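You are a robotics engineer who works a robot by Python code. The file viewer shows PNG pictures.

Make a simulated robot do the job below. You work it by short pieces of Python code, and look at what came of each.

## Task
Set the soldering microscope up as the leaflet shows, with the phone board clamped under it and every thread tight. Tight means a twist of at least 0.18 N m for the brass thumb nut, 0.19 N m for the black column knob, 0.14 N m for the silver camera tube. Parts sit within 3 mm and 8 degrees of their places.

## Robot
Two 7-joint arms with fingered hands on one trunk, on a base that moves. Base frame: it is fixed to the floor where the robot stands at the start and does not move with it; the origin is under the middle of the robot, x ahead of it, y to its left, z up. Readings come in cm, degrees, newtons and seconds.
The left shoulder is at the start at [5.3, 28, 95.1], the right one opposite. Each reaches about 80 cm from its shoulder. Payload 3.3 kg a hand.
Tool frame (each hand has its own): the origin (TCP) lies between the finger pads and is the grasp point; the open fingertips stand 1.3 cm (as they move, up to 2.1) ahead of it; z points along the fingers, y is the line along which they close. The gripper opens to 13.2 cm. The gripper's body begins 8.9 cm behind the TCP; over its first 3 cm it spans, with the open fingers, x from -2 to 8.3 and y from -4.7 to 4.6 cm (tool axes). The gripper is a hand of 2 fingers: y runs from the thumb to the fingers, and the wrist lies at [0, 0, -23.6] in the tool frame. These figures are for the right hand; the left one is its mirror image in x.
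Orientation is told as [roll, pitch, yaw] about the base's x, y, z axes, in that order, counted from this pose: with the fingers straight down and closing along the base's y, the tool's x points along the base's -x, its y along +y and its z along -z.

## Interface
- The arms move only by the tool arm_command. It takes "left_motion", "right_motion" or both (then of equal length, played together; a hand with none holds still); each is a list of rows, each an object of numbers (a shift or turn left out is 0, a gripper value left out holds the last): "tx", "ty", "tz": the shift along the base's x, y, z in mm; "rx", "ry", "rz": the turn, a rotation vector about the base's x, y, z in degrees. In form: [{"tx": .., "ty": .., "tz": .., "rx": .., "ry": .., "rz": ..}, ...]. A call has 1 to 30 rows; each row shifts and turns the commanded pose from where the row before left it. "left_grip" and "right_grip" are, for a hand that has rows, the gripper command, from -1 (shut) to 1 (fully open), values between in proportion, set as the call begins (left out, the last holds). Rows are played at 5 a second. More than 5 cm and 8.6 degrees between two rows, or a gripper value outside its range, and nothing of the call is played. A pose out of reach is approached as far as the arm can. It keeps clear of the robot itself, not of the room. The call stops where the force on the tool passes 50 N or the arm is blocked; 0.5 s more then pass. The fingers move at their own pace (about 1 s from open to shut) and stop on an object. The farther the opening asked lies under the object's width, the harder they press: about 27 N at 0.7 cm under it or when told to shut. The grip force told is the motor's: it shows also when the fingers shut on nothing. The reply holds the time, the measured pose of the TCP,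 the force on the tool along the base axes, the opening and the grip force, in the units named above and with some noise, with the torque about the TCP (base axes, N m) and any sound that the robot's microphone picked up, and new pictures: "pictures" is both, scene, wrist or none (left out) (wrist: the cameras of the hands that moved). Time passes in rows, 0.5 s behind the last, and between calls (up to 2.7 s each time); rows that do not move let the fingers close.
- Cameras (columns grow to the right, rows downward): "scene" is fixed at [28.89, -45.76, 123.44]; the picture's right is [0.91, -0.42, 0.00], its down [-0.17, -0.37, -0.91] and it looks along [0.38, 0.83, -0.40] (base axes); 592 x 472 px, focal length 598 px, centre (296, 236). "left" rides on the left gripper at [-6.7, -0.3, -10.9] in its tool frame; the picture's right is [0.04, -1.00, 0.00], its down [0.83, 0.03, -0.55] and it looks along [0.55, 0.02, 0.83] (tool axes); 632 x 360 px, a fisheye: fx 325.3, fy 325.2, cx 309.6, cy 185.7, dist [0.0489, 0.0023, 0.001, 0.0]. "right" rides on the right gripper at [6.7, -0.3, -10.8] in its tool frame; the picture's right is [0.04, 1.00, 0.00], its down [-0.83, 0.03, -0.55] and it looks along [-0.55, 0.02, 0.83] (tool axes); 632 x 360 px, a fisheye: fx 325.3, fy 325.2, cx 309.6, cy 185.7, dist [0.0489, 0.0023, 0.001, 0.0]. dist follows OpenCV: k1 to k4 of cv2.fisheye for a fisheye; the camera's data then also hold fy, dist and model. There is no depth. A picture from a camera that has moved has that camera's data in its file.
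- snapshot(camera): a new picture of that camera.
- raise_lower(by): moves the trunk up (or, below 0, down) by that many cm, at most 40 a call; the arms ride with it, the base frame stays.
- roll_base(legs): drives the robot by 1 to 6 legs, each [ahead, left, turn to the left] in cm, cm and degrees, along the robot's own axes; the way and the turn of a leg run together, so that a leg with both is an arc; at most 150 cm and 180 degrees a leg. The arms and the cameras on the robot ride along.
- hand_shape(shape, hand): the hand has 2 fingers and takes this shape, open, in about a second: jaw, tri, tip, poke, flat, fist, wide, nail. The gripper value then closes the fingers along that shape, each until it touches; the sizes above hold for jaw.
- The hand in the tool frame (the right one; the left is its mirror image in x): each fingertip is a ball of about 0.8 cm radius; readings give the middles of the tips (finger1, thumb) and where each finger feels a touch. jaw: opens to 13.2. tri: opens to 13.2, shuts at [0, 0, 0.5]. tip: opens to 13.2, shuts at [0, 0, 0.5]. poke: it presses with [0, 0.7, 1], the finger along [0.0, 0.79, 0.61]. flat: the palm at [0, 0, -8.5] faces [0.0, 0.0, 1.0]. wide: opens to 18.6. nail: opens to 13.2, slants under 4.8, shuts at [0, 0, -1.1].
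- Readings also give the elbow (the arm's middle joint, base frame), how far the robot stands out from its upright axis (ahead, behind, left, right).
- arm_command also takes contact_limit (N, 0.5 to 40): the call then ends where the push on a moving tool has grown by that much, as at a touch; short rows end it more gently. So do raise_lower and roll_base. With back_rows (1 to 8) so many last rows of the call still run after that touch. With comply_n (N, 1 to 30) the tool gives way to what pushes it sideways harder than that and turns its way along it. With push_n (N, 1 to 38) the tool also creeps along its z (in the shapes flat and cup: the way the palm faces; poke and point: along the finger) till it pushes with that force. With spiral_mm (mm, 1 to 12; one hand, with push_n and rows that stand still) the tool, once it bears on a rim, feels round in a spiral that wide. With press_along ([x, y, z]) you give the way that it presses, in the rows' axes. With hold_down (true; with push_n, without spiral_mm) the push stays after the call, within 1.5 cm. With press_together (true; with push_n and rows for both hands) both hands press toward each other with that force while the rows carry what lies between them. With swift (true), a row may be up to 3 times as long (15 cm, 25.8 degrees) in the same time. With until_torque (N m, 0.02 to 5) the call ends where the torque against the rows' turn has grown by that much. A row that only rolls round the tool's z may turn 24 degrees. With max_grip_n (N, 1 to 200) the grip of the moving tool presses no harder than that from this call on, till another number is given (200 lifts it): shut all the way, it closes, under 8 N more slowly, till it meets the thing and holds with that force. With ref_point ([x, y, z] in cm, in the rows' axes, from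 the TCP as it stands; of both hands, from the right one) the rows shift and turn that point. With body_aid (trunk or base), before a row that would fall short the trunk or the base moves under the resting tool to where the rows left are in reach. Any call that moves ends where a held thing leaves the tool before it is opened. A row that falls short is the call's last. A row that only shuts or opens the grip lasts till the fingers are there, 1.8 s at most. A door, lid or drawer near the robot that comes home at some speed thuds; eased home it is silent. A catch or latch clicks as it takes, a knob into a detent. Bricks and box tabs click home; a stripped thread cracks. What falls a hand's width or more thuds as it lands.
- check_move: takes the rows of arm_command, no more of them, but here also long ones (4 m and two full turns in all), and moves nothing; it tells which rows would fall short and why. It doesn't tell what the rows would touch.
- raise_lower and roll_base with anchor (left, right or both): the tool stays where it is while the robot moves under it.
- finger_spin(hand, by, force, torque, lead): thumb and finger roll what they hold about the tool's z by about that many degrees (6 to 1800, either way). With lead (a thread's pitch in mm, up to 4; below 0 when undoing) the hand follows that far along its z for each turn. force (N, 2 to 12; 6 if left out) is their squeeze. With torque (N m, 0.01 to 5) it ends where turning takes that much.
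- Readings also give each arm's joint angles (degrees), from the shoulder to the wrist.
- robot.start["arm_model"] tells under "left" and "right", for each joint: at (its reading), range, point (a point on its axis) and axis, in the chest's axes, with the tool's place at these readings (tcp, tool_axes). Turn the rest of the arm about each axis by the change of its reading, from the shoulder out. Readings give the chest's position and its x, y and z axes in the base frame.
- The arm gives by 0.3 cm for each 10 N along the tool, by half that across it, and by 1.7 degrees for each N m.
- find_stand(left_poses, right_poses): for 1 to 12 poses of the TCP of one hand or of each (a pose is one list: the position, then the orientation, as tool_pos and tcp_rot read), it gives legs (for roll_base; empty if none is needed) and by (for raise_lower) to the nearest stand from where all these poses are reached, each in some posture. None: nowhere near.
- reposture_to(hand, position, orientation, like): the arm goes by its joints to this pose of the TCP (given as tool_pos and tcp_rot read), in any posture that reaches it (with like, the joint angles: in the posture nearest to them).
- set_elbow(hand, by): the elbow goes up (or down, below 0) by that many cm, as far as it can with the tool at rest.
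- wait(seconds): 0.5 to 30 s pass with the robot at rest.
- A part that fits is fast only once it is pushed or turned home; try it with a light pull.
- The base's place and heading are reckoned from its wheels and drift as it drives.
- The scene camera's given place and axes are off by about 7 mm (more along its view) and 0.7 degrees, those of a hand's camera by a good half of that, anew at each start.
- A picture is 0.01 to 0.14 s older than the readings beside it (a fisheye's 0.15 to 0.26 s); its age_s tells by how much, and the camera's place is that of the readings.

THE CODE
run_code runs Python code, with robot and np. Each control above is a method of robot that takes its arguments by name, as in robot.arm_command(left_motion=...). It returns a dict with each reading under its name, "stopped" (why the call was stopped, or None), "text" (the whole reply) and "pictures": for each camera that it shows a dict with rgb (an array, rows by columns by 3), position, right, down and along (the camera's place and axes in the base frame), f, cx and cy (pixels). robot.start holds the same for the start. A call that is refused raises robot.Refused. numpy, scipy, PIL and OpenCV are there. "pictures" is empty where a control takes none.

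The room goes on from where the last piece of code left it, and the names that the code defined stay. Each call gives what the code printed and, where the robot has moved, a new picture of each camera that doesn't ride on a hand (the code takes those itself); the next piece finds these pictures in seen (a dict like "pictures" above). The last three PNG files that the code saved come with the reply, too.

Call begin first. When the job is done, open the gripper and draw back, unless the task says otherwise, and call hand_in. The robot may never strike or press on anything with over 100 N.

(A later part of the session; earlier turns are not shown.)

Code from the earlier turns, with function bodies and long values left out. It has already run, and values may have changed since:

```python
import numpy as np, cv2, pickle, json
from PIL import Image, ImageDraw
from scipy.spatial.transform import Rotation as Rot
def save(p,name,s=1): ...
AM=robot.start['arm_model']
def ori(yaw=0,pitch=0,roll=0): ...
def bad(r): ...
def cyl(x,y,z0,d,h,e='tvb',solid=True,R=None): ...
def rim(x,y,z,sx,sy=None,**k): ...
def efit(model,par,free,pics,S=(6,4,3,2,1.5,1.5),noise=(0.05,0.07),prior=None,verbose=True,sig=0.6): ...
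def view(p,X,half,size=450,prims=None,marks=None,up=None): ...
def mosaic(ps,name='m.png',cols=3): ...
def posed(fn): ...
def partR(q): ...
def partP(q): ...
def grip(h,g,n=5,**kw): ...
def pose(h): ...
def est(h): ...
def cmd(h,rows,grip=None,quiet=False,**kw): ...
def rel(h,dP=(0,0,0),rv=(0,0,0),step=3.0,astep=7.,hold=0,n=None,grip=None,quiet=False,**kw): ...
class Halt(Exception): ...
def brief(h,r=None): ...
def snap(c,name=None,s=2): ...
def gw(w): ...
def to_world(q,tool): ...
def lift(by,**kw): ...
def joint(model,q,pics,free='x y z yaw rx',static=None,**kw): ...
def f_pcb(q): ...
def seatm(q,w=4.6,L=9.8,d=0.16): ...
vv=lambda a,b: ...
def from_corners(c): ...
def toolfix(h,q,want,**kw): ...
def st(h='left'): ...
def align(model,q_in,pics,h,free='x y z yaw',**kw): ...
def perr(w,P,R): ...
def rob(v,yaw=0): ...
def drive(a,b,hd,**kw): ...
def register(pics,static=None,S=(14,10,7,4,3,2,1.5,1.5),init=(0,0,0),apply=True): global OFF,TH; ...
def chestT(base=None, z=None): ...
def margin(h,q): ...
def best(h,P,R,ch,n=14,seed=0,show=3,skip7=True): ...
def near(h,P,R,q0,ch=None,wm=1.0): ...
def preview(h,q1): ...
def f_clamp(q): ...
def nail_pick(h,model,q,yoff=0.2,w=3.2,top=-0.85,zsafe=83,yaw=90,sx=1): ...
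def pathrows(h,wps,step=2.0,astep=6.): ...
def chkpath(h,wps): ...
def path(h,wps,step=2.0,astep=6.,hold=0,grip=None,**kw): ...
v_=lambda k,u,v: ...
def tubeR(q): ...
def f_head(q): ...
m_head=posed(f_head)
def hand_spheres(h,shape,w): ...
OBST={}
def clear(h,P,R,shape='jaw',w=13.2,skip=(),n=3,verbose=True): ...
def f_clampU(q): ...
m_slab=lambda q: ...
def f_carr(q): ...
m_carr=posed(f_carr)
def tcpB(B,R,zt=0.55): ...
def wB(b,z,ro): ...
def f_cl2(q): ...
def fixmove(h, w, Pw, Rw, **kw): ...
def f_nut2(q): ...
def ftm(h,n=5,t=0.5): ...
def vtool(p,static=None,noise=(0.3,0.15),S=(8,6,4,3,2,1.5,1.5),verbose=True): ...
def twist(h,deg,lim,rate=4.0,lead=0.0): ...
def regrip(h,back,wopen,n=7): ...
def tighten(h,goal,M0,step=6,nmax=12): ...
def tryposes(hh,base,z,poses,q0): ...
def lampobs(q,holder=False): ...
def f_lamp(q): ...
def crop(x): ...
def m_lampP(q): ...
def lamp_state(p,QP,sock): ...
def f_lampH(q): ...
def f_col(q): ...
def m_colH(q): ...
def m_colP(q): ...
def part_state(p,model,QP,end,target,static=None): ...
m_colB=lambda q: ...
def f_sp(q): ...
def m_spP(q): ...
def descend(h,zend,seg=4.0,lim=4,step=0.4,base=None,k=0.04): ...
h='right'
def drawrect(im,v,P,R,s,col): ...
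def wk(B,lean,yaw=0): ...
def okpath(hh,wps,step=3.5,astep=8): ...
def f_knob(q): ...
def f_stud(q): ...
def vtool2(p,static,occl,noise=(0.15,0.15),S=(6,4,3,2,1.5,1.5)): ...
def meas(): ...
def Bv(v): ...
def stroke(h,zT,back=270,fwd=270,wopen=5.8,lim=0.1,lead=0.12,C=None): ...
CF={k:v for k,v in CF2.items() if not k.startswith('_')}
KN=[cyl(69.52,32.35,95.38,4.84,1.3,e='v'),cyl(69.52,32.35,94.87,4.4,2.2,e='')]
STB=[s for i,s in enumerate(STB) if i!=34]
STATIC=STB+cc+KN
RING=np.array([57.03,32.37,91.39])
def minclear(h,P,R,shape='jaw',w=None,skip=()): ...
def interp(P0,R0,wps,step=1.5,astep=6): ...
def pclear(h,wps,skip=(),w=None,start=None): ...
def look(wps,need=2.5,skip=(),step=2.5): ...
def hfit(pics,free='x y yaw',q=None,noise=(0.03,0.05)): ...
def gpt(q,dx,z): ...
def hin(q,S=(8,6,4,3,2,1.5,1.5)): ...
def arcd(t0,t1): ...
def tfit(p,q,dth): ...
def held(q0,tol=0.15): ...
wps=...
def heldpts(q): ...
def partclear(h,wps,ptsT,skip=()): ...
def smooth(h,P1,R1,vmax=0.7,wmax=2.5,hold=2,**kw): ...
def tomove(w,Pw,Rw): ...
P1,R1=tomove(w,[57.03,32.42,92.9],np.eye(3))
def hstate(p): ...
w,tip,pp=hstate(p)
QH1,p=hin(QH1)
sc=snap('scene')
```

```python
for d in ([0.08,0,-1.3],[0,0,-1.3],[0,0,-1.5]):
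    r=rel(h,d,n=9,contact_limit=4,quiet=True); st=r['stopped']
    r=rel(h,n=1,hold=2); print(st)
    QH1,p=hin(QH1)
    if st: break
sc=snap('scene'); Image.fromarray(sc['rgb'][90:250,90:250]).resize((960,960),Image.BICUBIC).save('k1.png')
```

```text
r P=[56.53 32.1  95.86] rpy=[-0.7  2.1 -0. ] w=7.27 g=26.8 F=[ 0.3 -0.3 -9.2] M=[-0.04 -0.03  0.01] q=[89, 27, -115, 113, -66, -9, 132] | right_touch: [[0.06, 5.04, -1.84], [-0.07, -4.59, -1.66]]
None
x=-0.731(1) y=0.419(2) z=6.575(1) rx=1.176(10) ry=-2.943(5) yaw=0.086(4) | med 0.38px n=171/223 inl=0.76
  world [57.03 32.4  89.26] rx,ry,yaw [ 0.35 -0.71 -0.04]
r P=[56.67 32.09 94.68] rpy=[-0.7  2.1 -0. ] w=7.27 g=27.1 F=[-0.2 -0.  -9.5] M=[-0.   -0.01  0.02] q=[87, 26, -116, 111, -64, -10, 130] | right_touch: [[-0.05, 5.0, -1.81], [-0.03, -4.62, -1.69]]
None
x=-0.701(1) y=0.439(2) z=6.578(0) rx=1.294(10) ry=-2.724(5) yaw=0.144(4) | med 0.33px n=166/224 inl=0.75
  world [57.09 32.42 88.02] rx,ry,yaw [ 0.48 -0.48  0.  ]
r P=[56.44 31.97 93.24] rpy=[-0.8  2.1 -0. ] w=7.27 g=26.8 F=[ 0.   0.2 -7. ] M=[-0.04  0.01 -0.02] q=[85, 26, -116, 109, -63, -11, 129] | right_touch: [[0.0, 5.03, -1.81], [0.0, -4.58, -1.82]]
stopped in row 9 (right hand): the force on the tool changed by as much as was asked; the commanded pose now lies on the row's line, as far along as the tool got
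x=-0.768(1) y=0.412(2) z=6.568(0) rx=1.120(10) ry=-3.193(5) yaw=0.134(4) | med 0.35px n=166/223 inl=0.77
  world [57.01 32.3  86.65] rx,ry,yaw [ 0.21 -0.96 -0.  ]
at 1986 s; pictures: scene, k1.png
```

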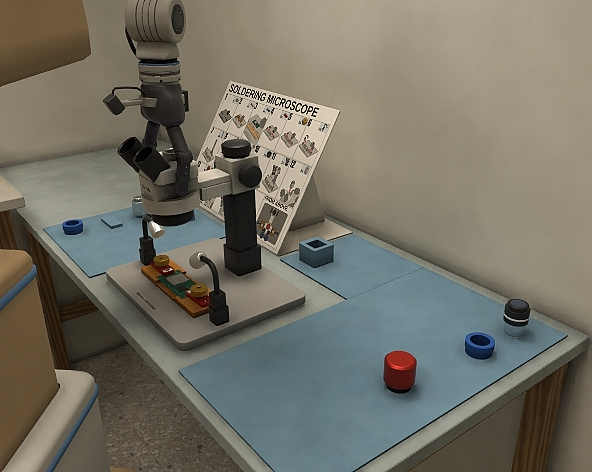

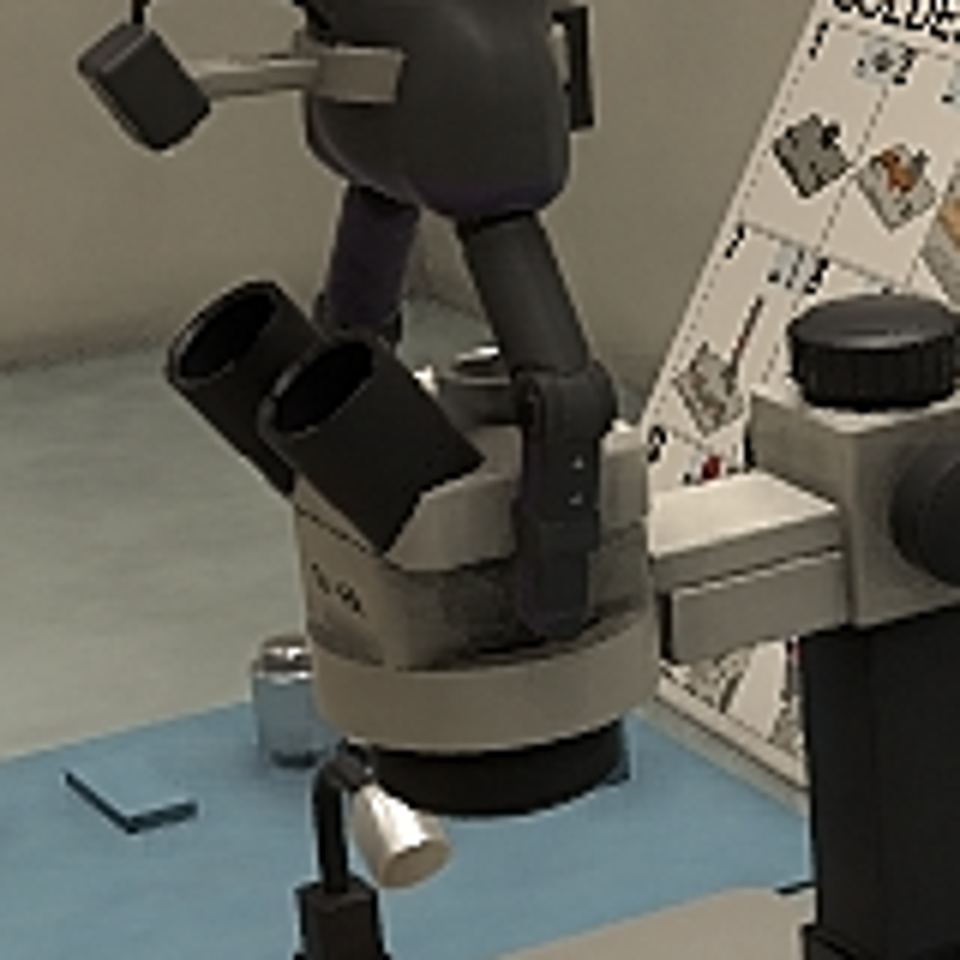

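```python
for i in range(5):
    rel(h,[0,0,-0.08],n=1,hold=2,quiet=True); F,M,_=ftm(h,1); print(pose(h)[0],F.round(1))
    if F[2]>-2.5: break
QH1,p=hin(QH1)
grip(h,gw(9.5),4); grip(h,gw(12),4)
HS={k:v for k,v in to_world(QH1,est(h)).items() if not k.startswith('_')}
OBST['head']=m_head(HS)
P,R=est(h); wps=[(P+[0.2,0.3,2],R),(P+[0.2,0.3,11],ori(0))]
assert okpath(h,wps); pclear(h,wps)
path(h,wps,step=0.8,hold=2,contact_limit=4)
p=snap(h,'k0.png')
```

```text
[56.45 31.97 93.23] [-0.9 -0.1 -5.4]
[56.43 31.99 93.19] [-1.6  0.3 -3.7]
[56.62 32.09 93.16] [-1.6 -0.5  0.1]
x=-0.785(1) y=0.378(2) z=6.538(1) rx=0.883(10) ry=-3.366(5) yaw=0.112(4) | med 0.34px n=166/222 inl=0.76
  world [57.1  32.31 86.56] rx,ry,yaw [ 0.03 -1.25 -0.01]
r P=[56.52 32.07 93.24] rpy=[-0.7  2.1 -0. ] w=9.49 g=0.0 F=[-0.3  0.2 -1.5] M=[0.01 0.01 0.04] q=[85, 26, -116, 109, -63, -11, 128]
r P=[56.51 32.07 93.24] rpy=[-0.7  2.1 -0. ] w=11.88 g=0.1 F=[ 0.1 -0.2  0.1] M=[-0.01  0.02  0.  ] q=[85, 26, -116, 109, -63, -11, 128]
min clear (1.1, 'head', [0, 7, 0]) at [56.6 32.2 94.2]
r P=[ 56.69  32.44 104.05] rpy=[ 0.1 -0.2 -0. ] w=11.88 g=0.0 F=[ 0.4  0.1 -0. ] M=[ 0.01 -0.02  0.01] q=[104, 27, -112, 123, -70, 1, 142]
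at 1999 s; pictures: scene, k0.png
```

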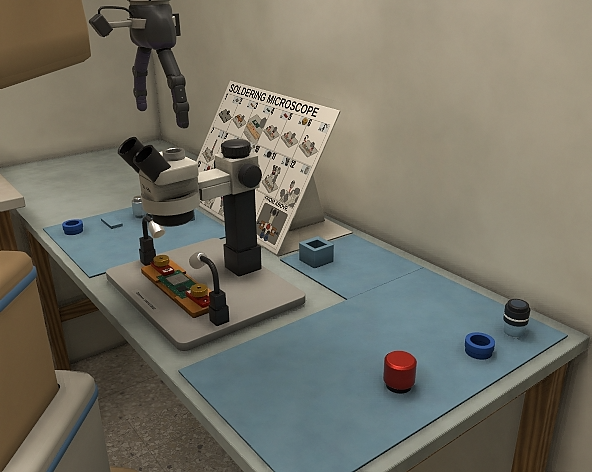

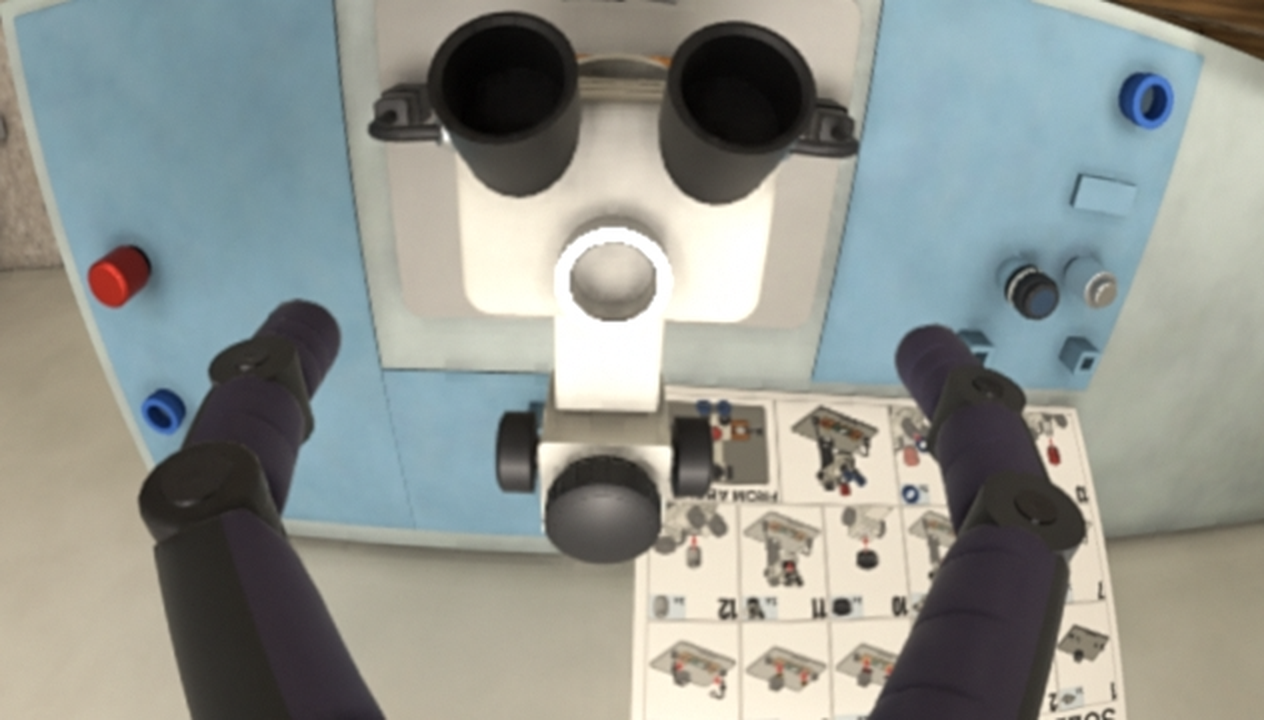

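```python
PH=[p]
PH.append(look([([57,33,105],ori(-25))]))
PH.append(look([([58,31,106],ori(30)),([59,29,105],ori(90))]))
PH.append(look([([60,22,104],ori(90,0,20)),([60,20,95.5],ori(90,0,48))]))
save(PH[-1],'k0.png',2)
STB0=STB[:33]
def m_top(q):
    return m_head(q)
HS['dti']=3.1
STc=STB+[dict(s,e='') if i in (3,4,1) else s for i,s in enumerate(m_carr(CF))]+KN
H4=joint(m_head,HS,PH,free='x y z yaw rx ry',static=STB0+[dict(s,e='') for s in STc[33:]],noise=(0.25,0.25))
mosaic([view(q,[58,32.35,92],11,600,prims=STc+m_head(H4)) for q in H4['_pics']],'k1.png')
```

```text
min clear (4.2, 'head', [0, -7, 0]) at [ 57.  33. 105.]
r P=[ 57.01  33.02 104.75] rpy=[ -0.1   0.  -24.6] w=11.88 g=0.1 F=[ 0.  -0.2  0.4] M=[ 0.01  0.02 -0.04] q=[103, 27, -110, 121, -72, 3, 165]
min clear (3.9, 'head', [0, 7, 0]) at [ 59.  29. 105.]
r P=[ 59.04  28.97 104.99] rpy=[ 0.1 -0.2 90. ] w=11.88 g=0.1 F=[-0.1 -0.4  0. ] M=[-0.04  0.02  0.01] q=[108, 35, -117, 128, -68, 1, 48]
min clear (3.8, 'head', [0, 7, 0]) at [ 59.2  27.6 104.8]
r P=[ 59.73  24.38 104.29] rpy=[  0.3 -12.5  89.7] w=11.89 g=0.1 F=[ 0.2  0.1 -0.5] M=[-0.03 -0.03  0.02] q=[126, 47, -146, 144, -44, -15, 39] | right hand out of reach, approached as far as the arm can: row 3 (row 3: joint 3, 4 at its end (1 is at the shoulder); short by 0.8 cm and 2.0 degrees)
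Traceback (most recent call last):
  File "code309", line 4, in <module>
    PH.append(look([([60,22,104],ori(90,0,20)),([60,20,95.5],ori(90,0,48))]))
              ~~~~^^^^^^^^^^^^^^^^^^^^^^^^^^^^^^^^^^^^^^^^^^^^^^^^^^^^^^^^^^
  File "code280", line 22, in look
    path(h,wps,step=step,hold=3); return snap(h)
    ~~~~^^^^^^^^^^^^^^^^^^^^^^^^
  File "code94", line 16, in path
    if bad(r): brief(h,r); raise Halt('path stopped')
                           ^^^^^^^^^^^^^^^^^^^^^^^^^^
Halt: path stopped
at 2006 s; pictures: scene
```

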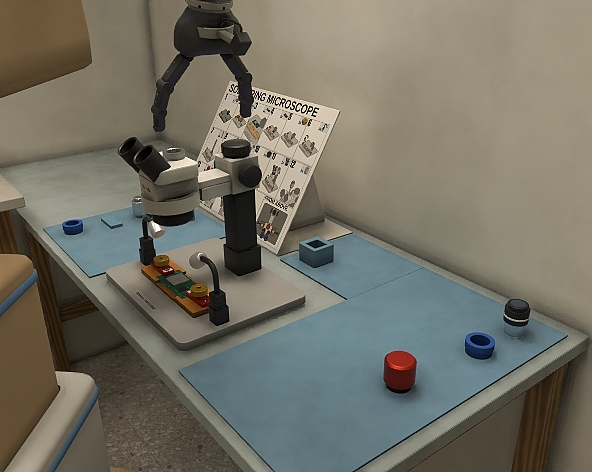

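```python
def reach(h,wps):
    s=str(okpath(h,wps))
    if not s.startswith('every row'): print(s)
    return s.startswith('every row')
def look(wps,need=2.5,skip=(),step=2.5):
    assert reach(h,wps),'not reachable'
    assert pclear(h,wps,skip=skip)>=need,'too near'
    path(h,wps,step=step,hold=3); return snap(h)
rel(h,n=1,hold=2); PH.append(snap(h)); save(PH[-1],'k0.png',2)
STB0=STB[:33]
HS['dti']=3.1
STc=STB+[dict(s,e='') if i in (3,4,1) else s for i,s in enumerate(m_carr(CF))]+KN
H4=joint(m_head,HS,PH,free='x y z yaw rx ry',static=STB0+[dict(s,e='') for s in STc[33:]],noise=(0.25,0.25))
mosaic([view(q,[58,32.35,92],11,600,prims=STc+m_head(H4)) for q in H4['_pics']],'k1.png')
```

```text
r P=[ 59.71  24.4  104.3 ] rpy=[  0.3 -12.5  89.7] w=11.89 g=0.1 F=[-0.4 -0.  -0.1] M=[ 0.02 -0.03 -0.04] q=[126, 47, -146, 144, -44, -15, 40]
x=57.113(3) y=32.451(3) z=86.693(4) yaw=-0.137(7) rx=0.096(14) ry=-0.924(13) | med 0.32px n=1380/1988 inl=0.77
at 2007 s; pictures: scene, k0.png, k1.png
```

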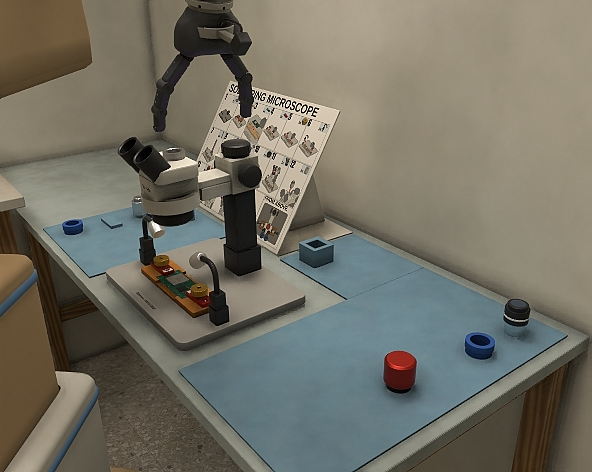

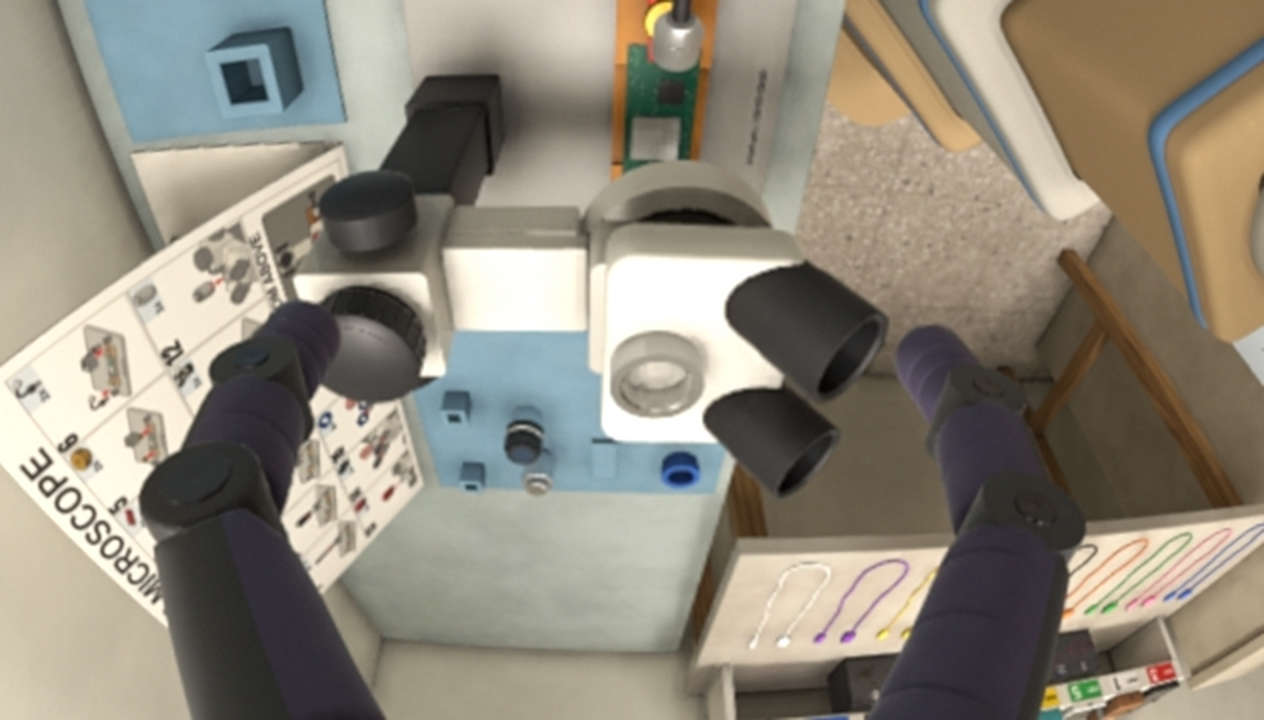

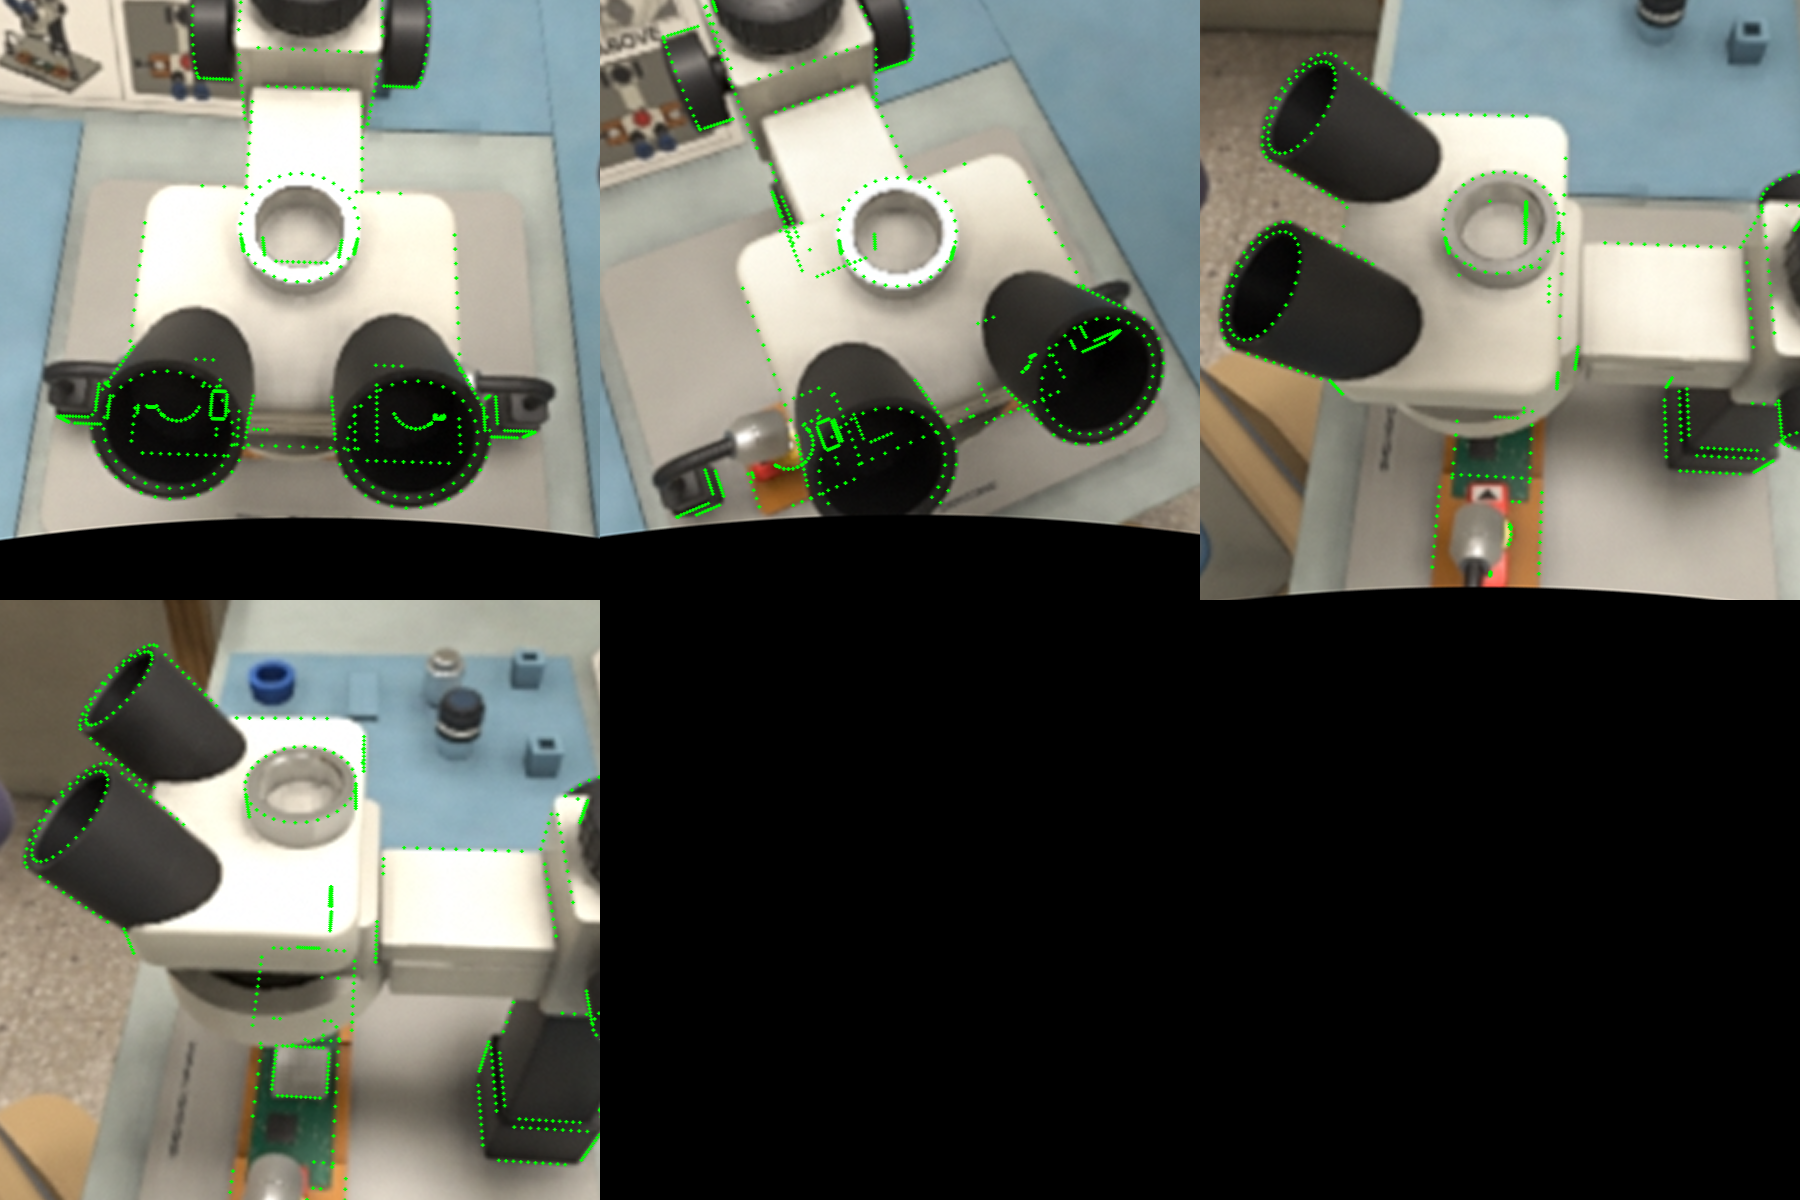

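```python
HS={k:v for k,v in H4.items() if not k.startswith('_')}; OBST['head']=m_head(HS)
CF=dict(CF,ry=-0.92); OBST['carrier']=m_carr(CF)
cc=[dict(s,e='') if i in (1,3,4) else s for i,s in enumerate(m_carr(CF))]
hh_=m_head(HS)
STH=cc+KN+hh_
for s in hh_: print(np.round(s['c'],2),s['r'].__round__(2),round(s['h'],2),s['R'][:,2].round(3))
P_,R_=rob([34,-20,114],0)
look([([59,29,107],ori(80)),(P_,R_)])
drive(6,25,48)
drive(6,25,-34)
print(pose('left')[0],pose('right')[0])
```

```text
[57.11 32.45 86.69] 3.29 4.54 [-0.02 -0.    1.  ]
[57.02 32.44 91.23] 0.5 3.05 [-0.02 -0.    1.  ]
[56.67 32.44 94.28] 0.7 2.12 [-0.02 -0.    1.  ]
[58.26 32.43 96.43] 1.71 1.26 [-0.02 -0.    1.  ]
[53.96 35.36 96.34] 1.84 3.2 [-0.58 -0.    0.81]
[52.09 35.36 98.94] 1.55 0 [-0.58 -0.    0.81]
[53.95 29.52 96.33] 1.84 3.2 [-0.58 -0.    0.81]
[52.08 29.52 98.93] 1.55 0 [-0.58 -0.    0.81]
min clear (4.5, 'head', [0, 7, 0]) at [ 59.5  25.5 105. ]
r P=[ 58.25  35.59 114.03] rpy=[ 0.  -0.1 48.1] w=11.89 g=0.1 F=[ 0.2 -0.   0. ] M=[ 0.    0.   -0.02] q=[126, 23, -119, 117, -63, 23, 91]
l P=[ 13.75  62.47 113.79] rpy=[   0.    -0.2 -132.4] w=5.79 g=0.1 F=[ 0.1 -0.5 -0.1] M=[-0.02 -0.03 -0.02] q=[112, 29, -97, 120, -84, 18, 90]
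r P=[ 43.8   36.99 114.12] rpy=[ 0.  -0.1 48.1] w=11.89 g=0.1 F=[ 0.7 -0.4 -0.1] M=[-0.02 -0.03  0.  ] q=[127, 23, -119, 117, -63, 23, 91]
base [ 6.33 24.82 47.97] [38.1, 31.2, 45.8, 43.7]
l P=[ 44.82  22.61 113.97] rpy=[ -0.2  -0.4 145.5] w=5.79 g=0.1 F=[ 0.  -0.3 -1.2] M=[-0.04  0.01 -0.01] q=[112, 29, -97, 120, -84, 18, 90]
r P=[ 23.78 -10.68 113.99] rpy=[  0.1  -0.1 -34.3] w=11.89 g=0.1 F=[-0.1 -0.8  0.1] M=[-0.   -0.06  0.01] q=[127, 23, -119, 117, -63, 23, 91]
base [  6.34  24.93 -34.33] [38.1, 31.1, 45.7, 43.9]
[ 44.82  22.61 113.97] [ 23.78 -10.68 113.99]
at 2016 s; pictures: scene
```

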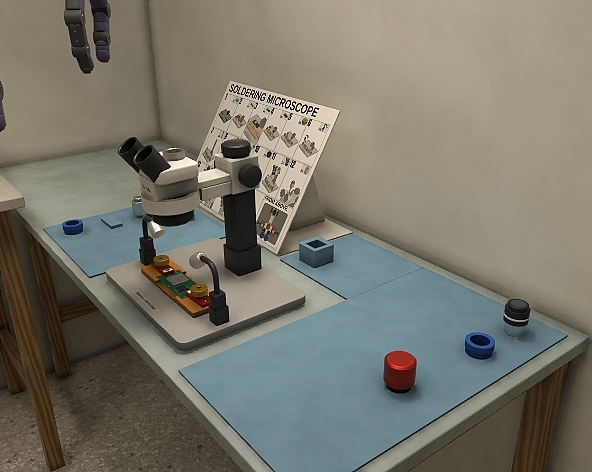

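```python
h='left'
q0=[105,45,-120,90,-75,10,40]
for base in [(18,28,-34),(17,29,-30)]:
    print(base)
    tryposes(h,base,121,[('pick',[66.5,70.4,75.5],ori(90),-45),('up',[64,66,90],ori(90),-45),('eye2',[67.9,64,75.5],ori(90),-45),('cup2',[51.6,71.5,74],ori(90),-45)],q0)
    tryposes(h,base,134,[('up',[64,66,103],ori(90),-45),('mid',[62,50,106],ori(90),0),('over',[58.3,32.4,106],ori(90),20),('seat',[58.3,32.4,99.5],ori(90),20),('s2',[58.3,32.4,99.5],ori(210),140),('s3',[58.3,32.4,99.5],ori(-60),-130)],q0)
for k in ('tube','eye2','cup2','slab','red','eye1','cup1'): print(k,[(s['c'].round(1).tolist(),round(s['r'],2),round(s['h'],2)) for s in OBST[k]])
```

```text
(18, 28, -34)
pick [ 20  94 -68  88 -41   5 -58] 0.0 | up [ 19 117 -53 116 -50  10 -43] 0.0 | eye2 [ 37  88 -73  92 -52  -3 -53] 0.0 | cup2 [ -5 102 -83 112  -1 -10 -54] 0.0 | 
up [ 17 117 -51 116 -50  10 -42] 0.0 | mid [ 137   78 -136  133  -84    6   -5] 0.07 | over [ 118   38 -121  128  -66    9   29] 0.01 | seat [ 104   38 -120  123  -66   -3   26] 0.01 | s2 [ 104   38 -120  123  -66   -3  146] 0.01 | s3 [ 104   38 -120  123  -66   -3 -124] 0.01 | 
(17, 29, -30)
pick [ 43  85 -78  82 -54   1 -63] 0.0 | up [ -1 115 -30 113 -51  12 -39] 0.0 | eye2 [ 59  79 -89  86 -58  -4 -54] 0.0 | cup2 [  5 100 -76 112 -17 -11 -54] 0.0 | 
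up [ -4 115 -28 112 -51  12 -39] 0.0 | mid [ 127   68 -131  126  -77    7   -6] 0.02 | over [ 116   31 -121  118  -65   11   24] 0.0 | seat [ 103   31 -120  114  -65    1   20] 0.0 | s2 [ 103   31 -120  114  -65    1  140] 0.0 | s3 [ 103   31 -120  114  -65    1 -130] 0.0 | 
tube [([66.5, 70.2, 72.4], 1.45, 4.4)]
eye2 [([67.9, 63.7, 72.4], 1.7, 4.6)]
cup2 [([51.6, 71.2, 72.4], 2.08, 1.8)]
slab [([61.1, 32.4, 72.3], 1.5, 1.45)]
red [([68.6, -7.5, 72.4], 2.15, 5)]
eye1 [([92.1, -9.1, 72.4], 1.7, 4.9)]
cup1 [([83.6, -8.9, 72.4], 2.08, 1.8)]
at 2016 s; pictures: none, as the robot has not moved
```

```python
print(np.array(AM['left']['range']).round(0).tolist())
for base in [(16,31,-25),(15,32,-22)]:
    print(base)
    tryposes(h,base,119,[('pick',[66.5,70.4,75.5],ori(90),-45),('up',[65,68,86],ori(90),-45),('m',[62,54,89],ori(90),-25),('eye2',[67.9,64,75.5],ori(90),-45),('cup2',[51.6,71.5,74],ori(90),-45)],q0)
    tryposes(h,base,134,[('mid',[62,54,104],ori(90),0),('over',[58.3,32.4,106],ori(90),20),('seat',[58.3,32.4,99.5],ori(90),20)],q0)
```

```text
[[-66.0, 170.0], [-23.0, 147.0], [-147.0, 147.0], [2.0, 144.0], [-84.0, 84.0], [-115.0, 115.0], [-172.0, 172.0]]
(16, 31, -25)
pick [ 71  76 -97  80 -62   0 -61] 0.01 | up [ 111   82 -119   97  -80    1  -50] 0.03 | m [ 120   63 -127  117  -74    6  -14] 0.01 | eye2 [  77   68 -103   82  -63   -2  -51] 0.01 | cup2 [ 19  96 -69 115 -40 -13 -51] 0.0 | 
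mid [ 118   62 -127  116  -74    6  -14] 0.01 | over [ 114   21 -120  105  -64   16   17] 0.0 | seat [ 102   21 -119  101  -64    6   14] 0.0 | 
(15, 32, -22)
pick [  77   68 -103   74  -63    2  -61] 0.01 | up [ 111   72 -123   93  -75    5  -49] 0.02 | m [ 117   55 -126  111  -71    8  -15] 0.01 | eye2 [  80   60 -106   75  -63    1  -52] 0.01 | cup2 [ 31  89 -70 112 -52 -14 -51] 0.0 | 
mid [ 115   54 -125  109  -71    9  -16] 0.01 | over [ 113   15 -120   96  -64   19   12] 0.0 | seat [ 101   15 -119   92  -64   10    9] 0.0 |
at 2016 s; pictures: none, as the robot has not moved
```

```python
drive(15,32,-22,turnfirst=True)
PS=[look([([56,33,107],ori(170))]),look([([58,36,106],ori(110))]),look([([60,42,104],ori(70))])]
STALL=STB0+[dict(s,e='') for s in STB[33:]]+STH
q,_=register(PS,static=STH+[s for i,s in enumerate(STB0) if i in (0,1,4)])
mosaic([view(p,[58,32.35,92],11,600,prims=_) for p in q['_pics']],'k1.png')
```

```text
l P=[ 52.93  37.9  113.87] rpy=[ -0.1  -0.3 157.8] w=5.79 g=0.1 F=[-0.8 -0.6  0.6] M=[ 0.01  0.05 -0.02] q=[112, 29, -97, 120, -84, 18, 90]
r P=[ 39.54   0.95 114.02] rpy=[  0.    0.  -21.9] w=11.89 g=0.0 F=[ 0.8 -0.8  0.2] M=[-0.03 -0.   -0.01] q=[127, 23, -119, 117, -63, 24, 91]
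base [ 15.    31.84 -22.33] [38.1, 29.9, 45.7, 43.8]
min clear (5.9, 'head', [0, 4, 0]) at [ 56.  33. 107.]
l P=[ 55.95  33.1  106.86] rpy=[ -0.4   0.  169.8] w=5.79 g=0.1 F=[ 0.4 -0.3 -0.4] M=[-0.03 -0.    0.  ] q=[110, 18, -113, 104, -70, 14, 97]
min clear (4.7, 'head', [0, 4, 0]) at [ 58.  36. 106.]
l P=[ 58.06  35.83 106.01] rpy=[  0.4  -0.1 110.3] w=5.79 g=0.0 F=[-0.   0.1  0.2] M=[-0.02 -0.03  0.02] q=[113, 22, -122, 104, -63, 15, 33]
min clear (4.5, 'head', [0, 4, 0]) at [ 58.3  36.8 105.7]
l P=[ 60.01  41.98 104.1 ] rpy=[-0.1  0.3 69.8] w=5.79 g=0.0 F=[ 0.1  0.1 -0.1] M=[-0.02 -0.01  0.02] q=[113, 32, -127, 108, -61, 11, -15]
x=-0.048(3) y=-0.249(3) z=-0.097(2) yaw=0.615(5) | med 0.39px n=1338/1580 inl=0.75
TH 14.143725483238962 OFF [-0.55  1.08  0.  ] base [ 15.03  32.53 -22.94]
at 2026 s; pictures: scene, k1.png
```

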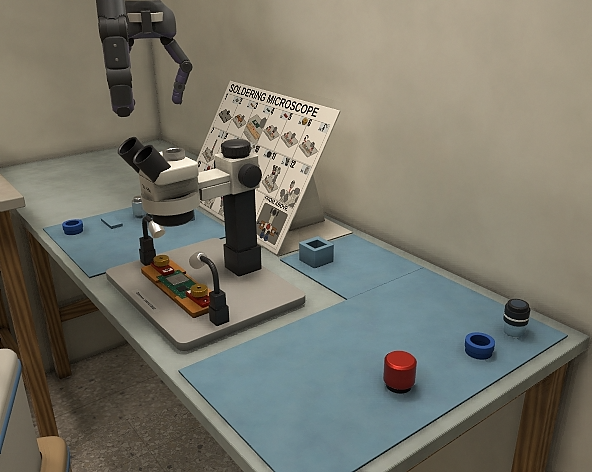

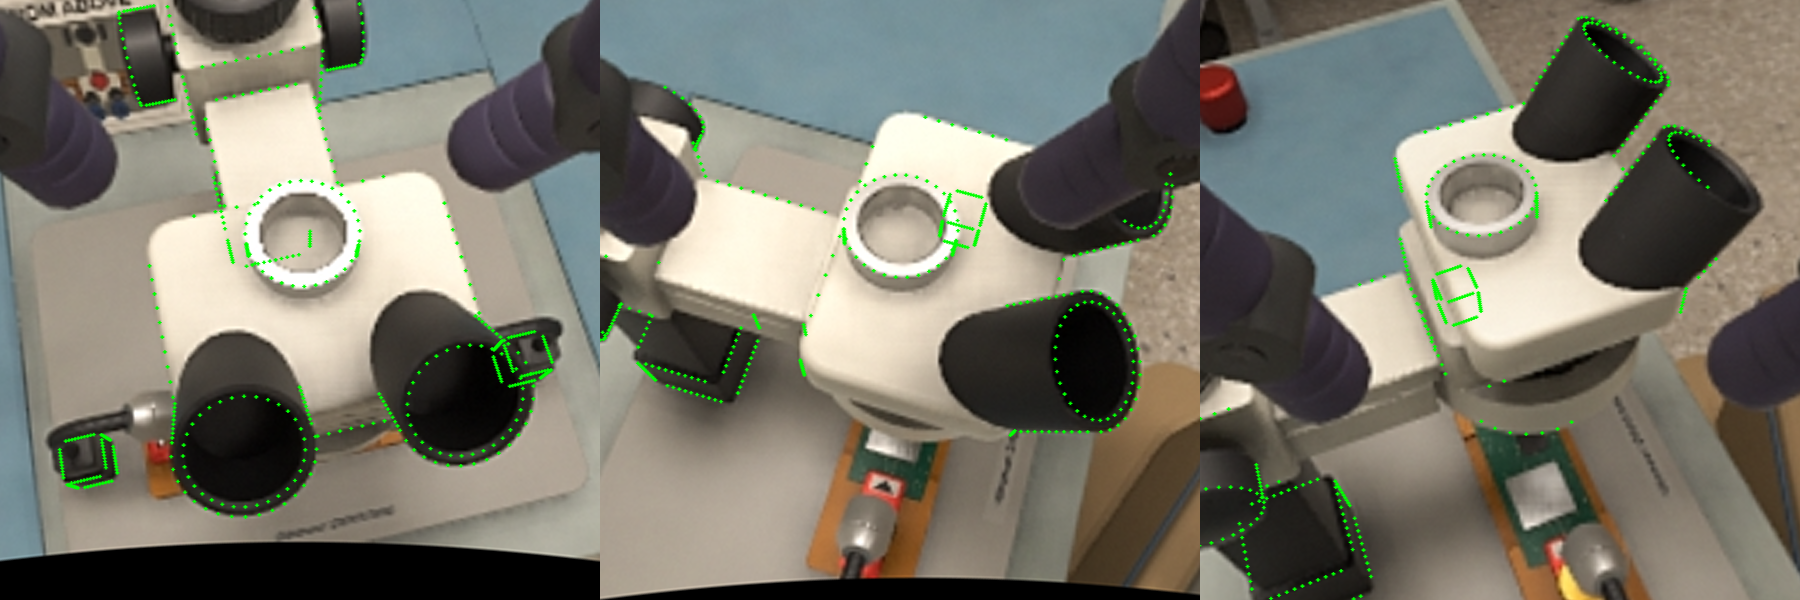

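```python
look([([62,56,104],ori(90))])
lift(-16)
PT=[look([([66.5,69,82],ori(90))])]
PT.append(look([([66,68,83],ori(150))]))
PT.append(look([([62,68,82],ori(180,-15)),([59,68.5,78.5],ori(180,-40))],need=2))
save(PT[-1],'k0.png',2)
mosaic([view(p,[67,67.5,74.5],6.5,600) for p in PT],'k1.png')
```

```text
min clear (8.8, 'head', [0, 4, 0]) at [ 60.3  43.6 104.1]
l P=[ 61.85  56.1  104.04] rpy=[ 0.2 -0.1 90.3] w=5.79 g=0.1 F=[-0.2  0.4 -0.1] M=[ 0.01 -0.   -0.01] q=[115, 58, -127, 112, -71, 6, -17]
l P=[61.95 56.12 88.09] rpy=[ 0.1 -0.1 90.3] w=5.79 g=0.1 F=[-0.1  0.5 -0.5] M=[-0.01  0.02  0.  ] q=[100, 62, -102, 111, -84, 2, -19]
r P=[39.16  1.4  98.19] rpy=[  0.    0.  -22.5] w=11.89 g=0.1 F=[-0.2  0.1 -1. ] M=[-0.   -0.01 -0.03] q=[115, 27, -97, 116, -84, 20, 88]
chest [ 15.84  32.14 119.32] [-47.3, 28.8]
min clear (4.4, 'tube', [0, -4, 0]) at [66.5 69.  82. ]
l P=[66.47 68.83 81.58] rpy=[-0.1 -0.2 89.8] w=5.81 g=0.2 F=[ 0.  -0.   0.3] M=[ 0.    0.   -0.02] q=[93, 72, -112, 86, -69, 2, -53]
min clear (4.1, 'tube', [0, -4, 0]) at [66.4 68.8 81.7]
l P=[66.16 67.92 83.32] rpy=[  0.3  -0.1 150.2] w=5.81 g=0.1 F=[-0.3 -0.1 -0.8] M=[-0.04  0.01 -0.02] q=[89, 72, -102, 88, -76, 0, 8]
min clear (4.5, 'tube', [0, -4, 0]) at [63.4 68.  82.4]
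l P=[58.92 68.72 78.56] rpy=[  -0.1   40.3 -179.5] w=5.81 g=0.0 F=[0.5 0.2 0.7] M=[ 0.02 -0.01  0.01] q=[60, 92, -133, 128, 34, -47, -4]
at 2038 s; pictures: scene, k0.png, k1.png
```

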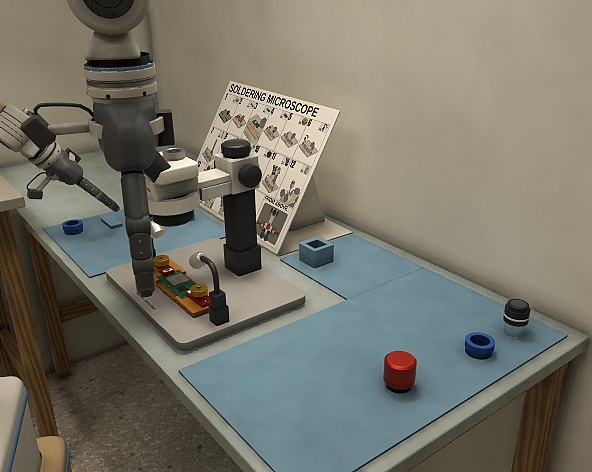

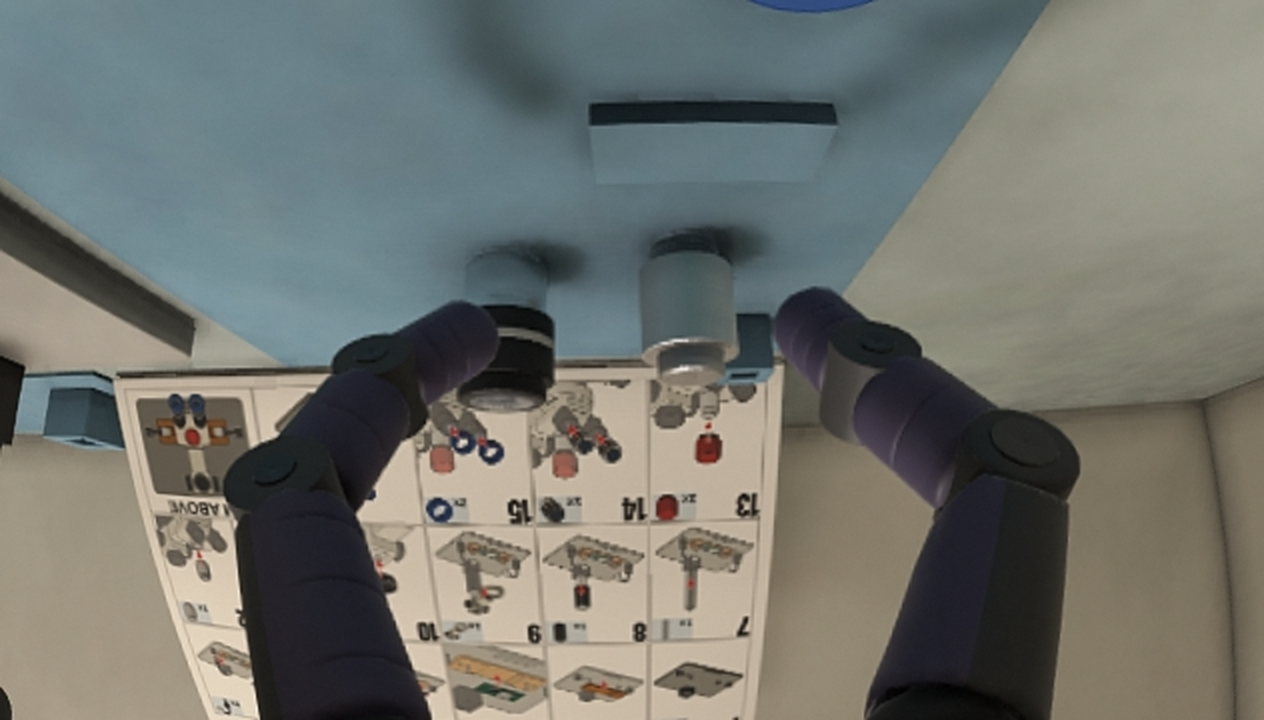

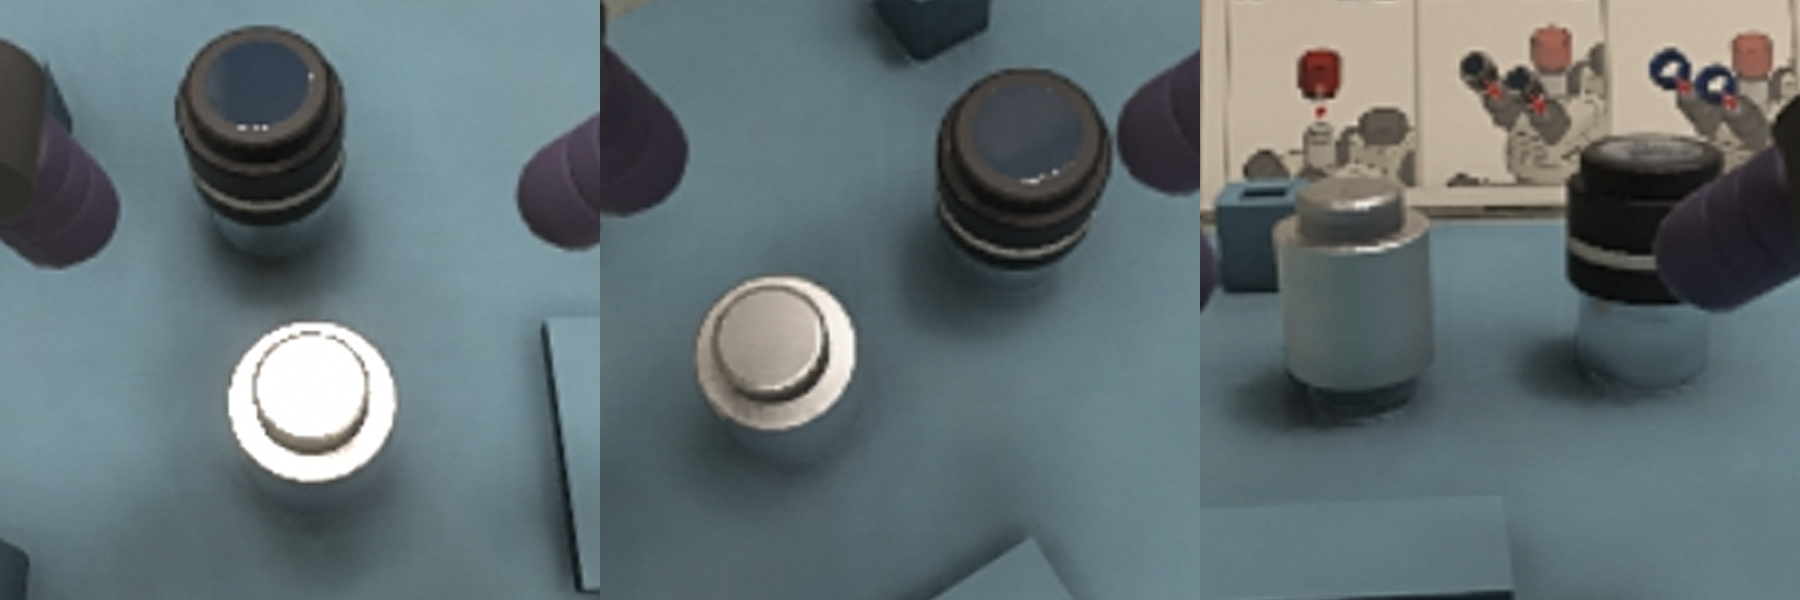

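```python
PT.append(look([([62,68,83],ori(180,-15)),([66.5,69,82],ori(120)),([67,68,82],ori(50))],need=2))
def f_tube(q):
    return [cyl(0,0,0,q['d0'],q['h0'],e='vb'),cyl(0,0,q['h0'],q['d1'],q['h1']-q['h0'],e='tvb'),cyl(0,0,q['h1'],q['d2'],q['h2']-q['h1'],e='tv')]
m_tube=posed(f_tube)
def f_eye(q):
    return [cyl(0,0,0,q['d0'],q['h0'],e='vb'),cyl(0,0,q['h0'],q['d1'],q['h1']-q['h0'],e='fvb'),cyl(0,0,q['h1'],q['d2'],q['h2']-q['h1'],e='fv'),rim(0,0,q['h2'],q['dl'])]
m_eye=posed(f_eye)
print(rim(0,0,1,2.0))
TU=dict(x=66.2,y=70.0,z=72.4,yaw=0,rx=0,ry=0,d0=2.45,h0=0.9,d1=3.0,h1=3.9,d2=2.0,h2=4.7)
EY=dict(x=67.6,y=63.7,z=72.4,yaw=0,rx=0,ry=0,d0=2.9,h0=2.1,d1=3.4,h1=4.2,d2=3.0,h2=4.9,dl=2.2)
TU=efit(m_tube,TU,'x y',PT,S=(14,10,8,6,4,3),noise=(0.05,0.1)); EY=efit(m_eye,EY,'x y',PT,S=(14,10,8,6,4,3),noise=(0.05,0.1))
TU=efit(m_tube,TU,'x y d0 h0 d1 h1 d2 h2',PT,S=(6,4,3,2,1.5,1.5),noise=(0.08,0.1)); EY=efit(m_eye,EY,'x y d0 h0 d1 h1 d2 h2 dl',PT,S=(6,4,3,2,1.5,1.5),noise=(0.08,0.1))
mosaic([view(p,[66.2,70,74.8],3.5,420,prims=m_tube(TU)) for p in TU['_pics']]+[view(p,[67.6,63.7,74.8],3.5,420,prims=m_eye(EY)) for p in EY['_pics']],'k1.png')
```

```text
min clear (3.8, 'eye2', [0, -4, 0]) at [67. 68. 82.]
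l P=[67.   68.06 81.98] rpy=[ 0.2  0.4 50.2] w=5.81 g=0.0 F=[ 0.2 -0.2 -0.2] M=[ 0.02 -0.03  0.01] q=[86, 71, -99, 83, -76, 0, -94]
{'c': array([0., 0., 1.]), 'hx': 0.0, 'hy': 0.0, 'r': 1.0, 'h': 0, 'e': 'T', 'solid': False, 'cyl': True, 'R': array([[1., 0., 0.],
       [0., 1., 0.],
       [0., 0., 1.]])}
x=66.733(3) y=70.408(3) | med 0.60px n=463/491 inl=0.54
x=67.705(3) y=64.054(3) | med 0.75px n=429/447 inl=0.48
x=66.754(4) y=70.438(4) d0=2.382(4) h0=0.815(3) d1=3.096(1) h1=3.851(3) d2=2.189(1) h2=4.547(3) | med 0.24px n=430/486 inl=0.83
x=67.709(4) y=64.070(5) d0=2.921(3) h0=2.163(4) d1=3.552(2) h1=4.424(4) d2=2.798(1) h2=5.084(3) dl=2.880(1) | med 0.29px n=431/461 inl=0.82
at 2045 s; pictures: scene, k1.png
```

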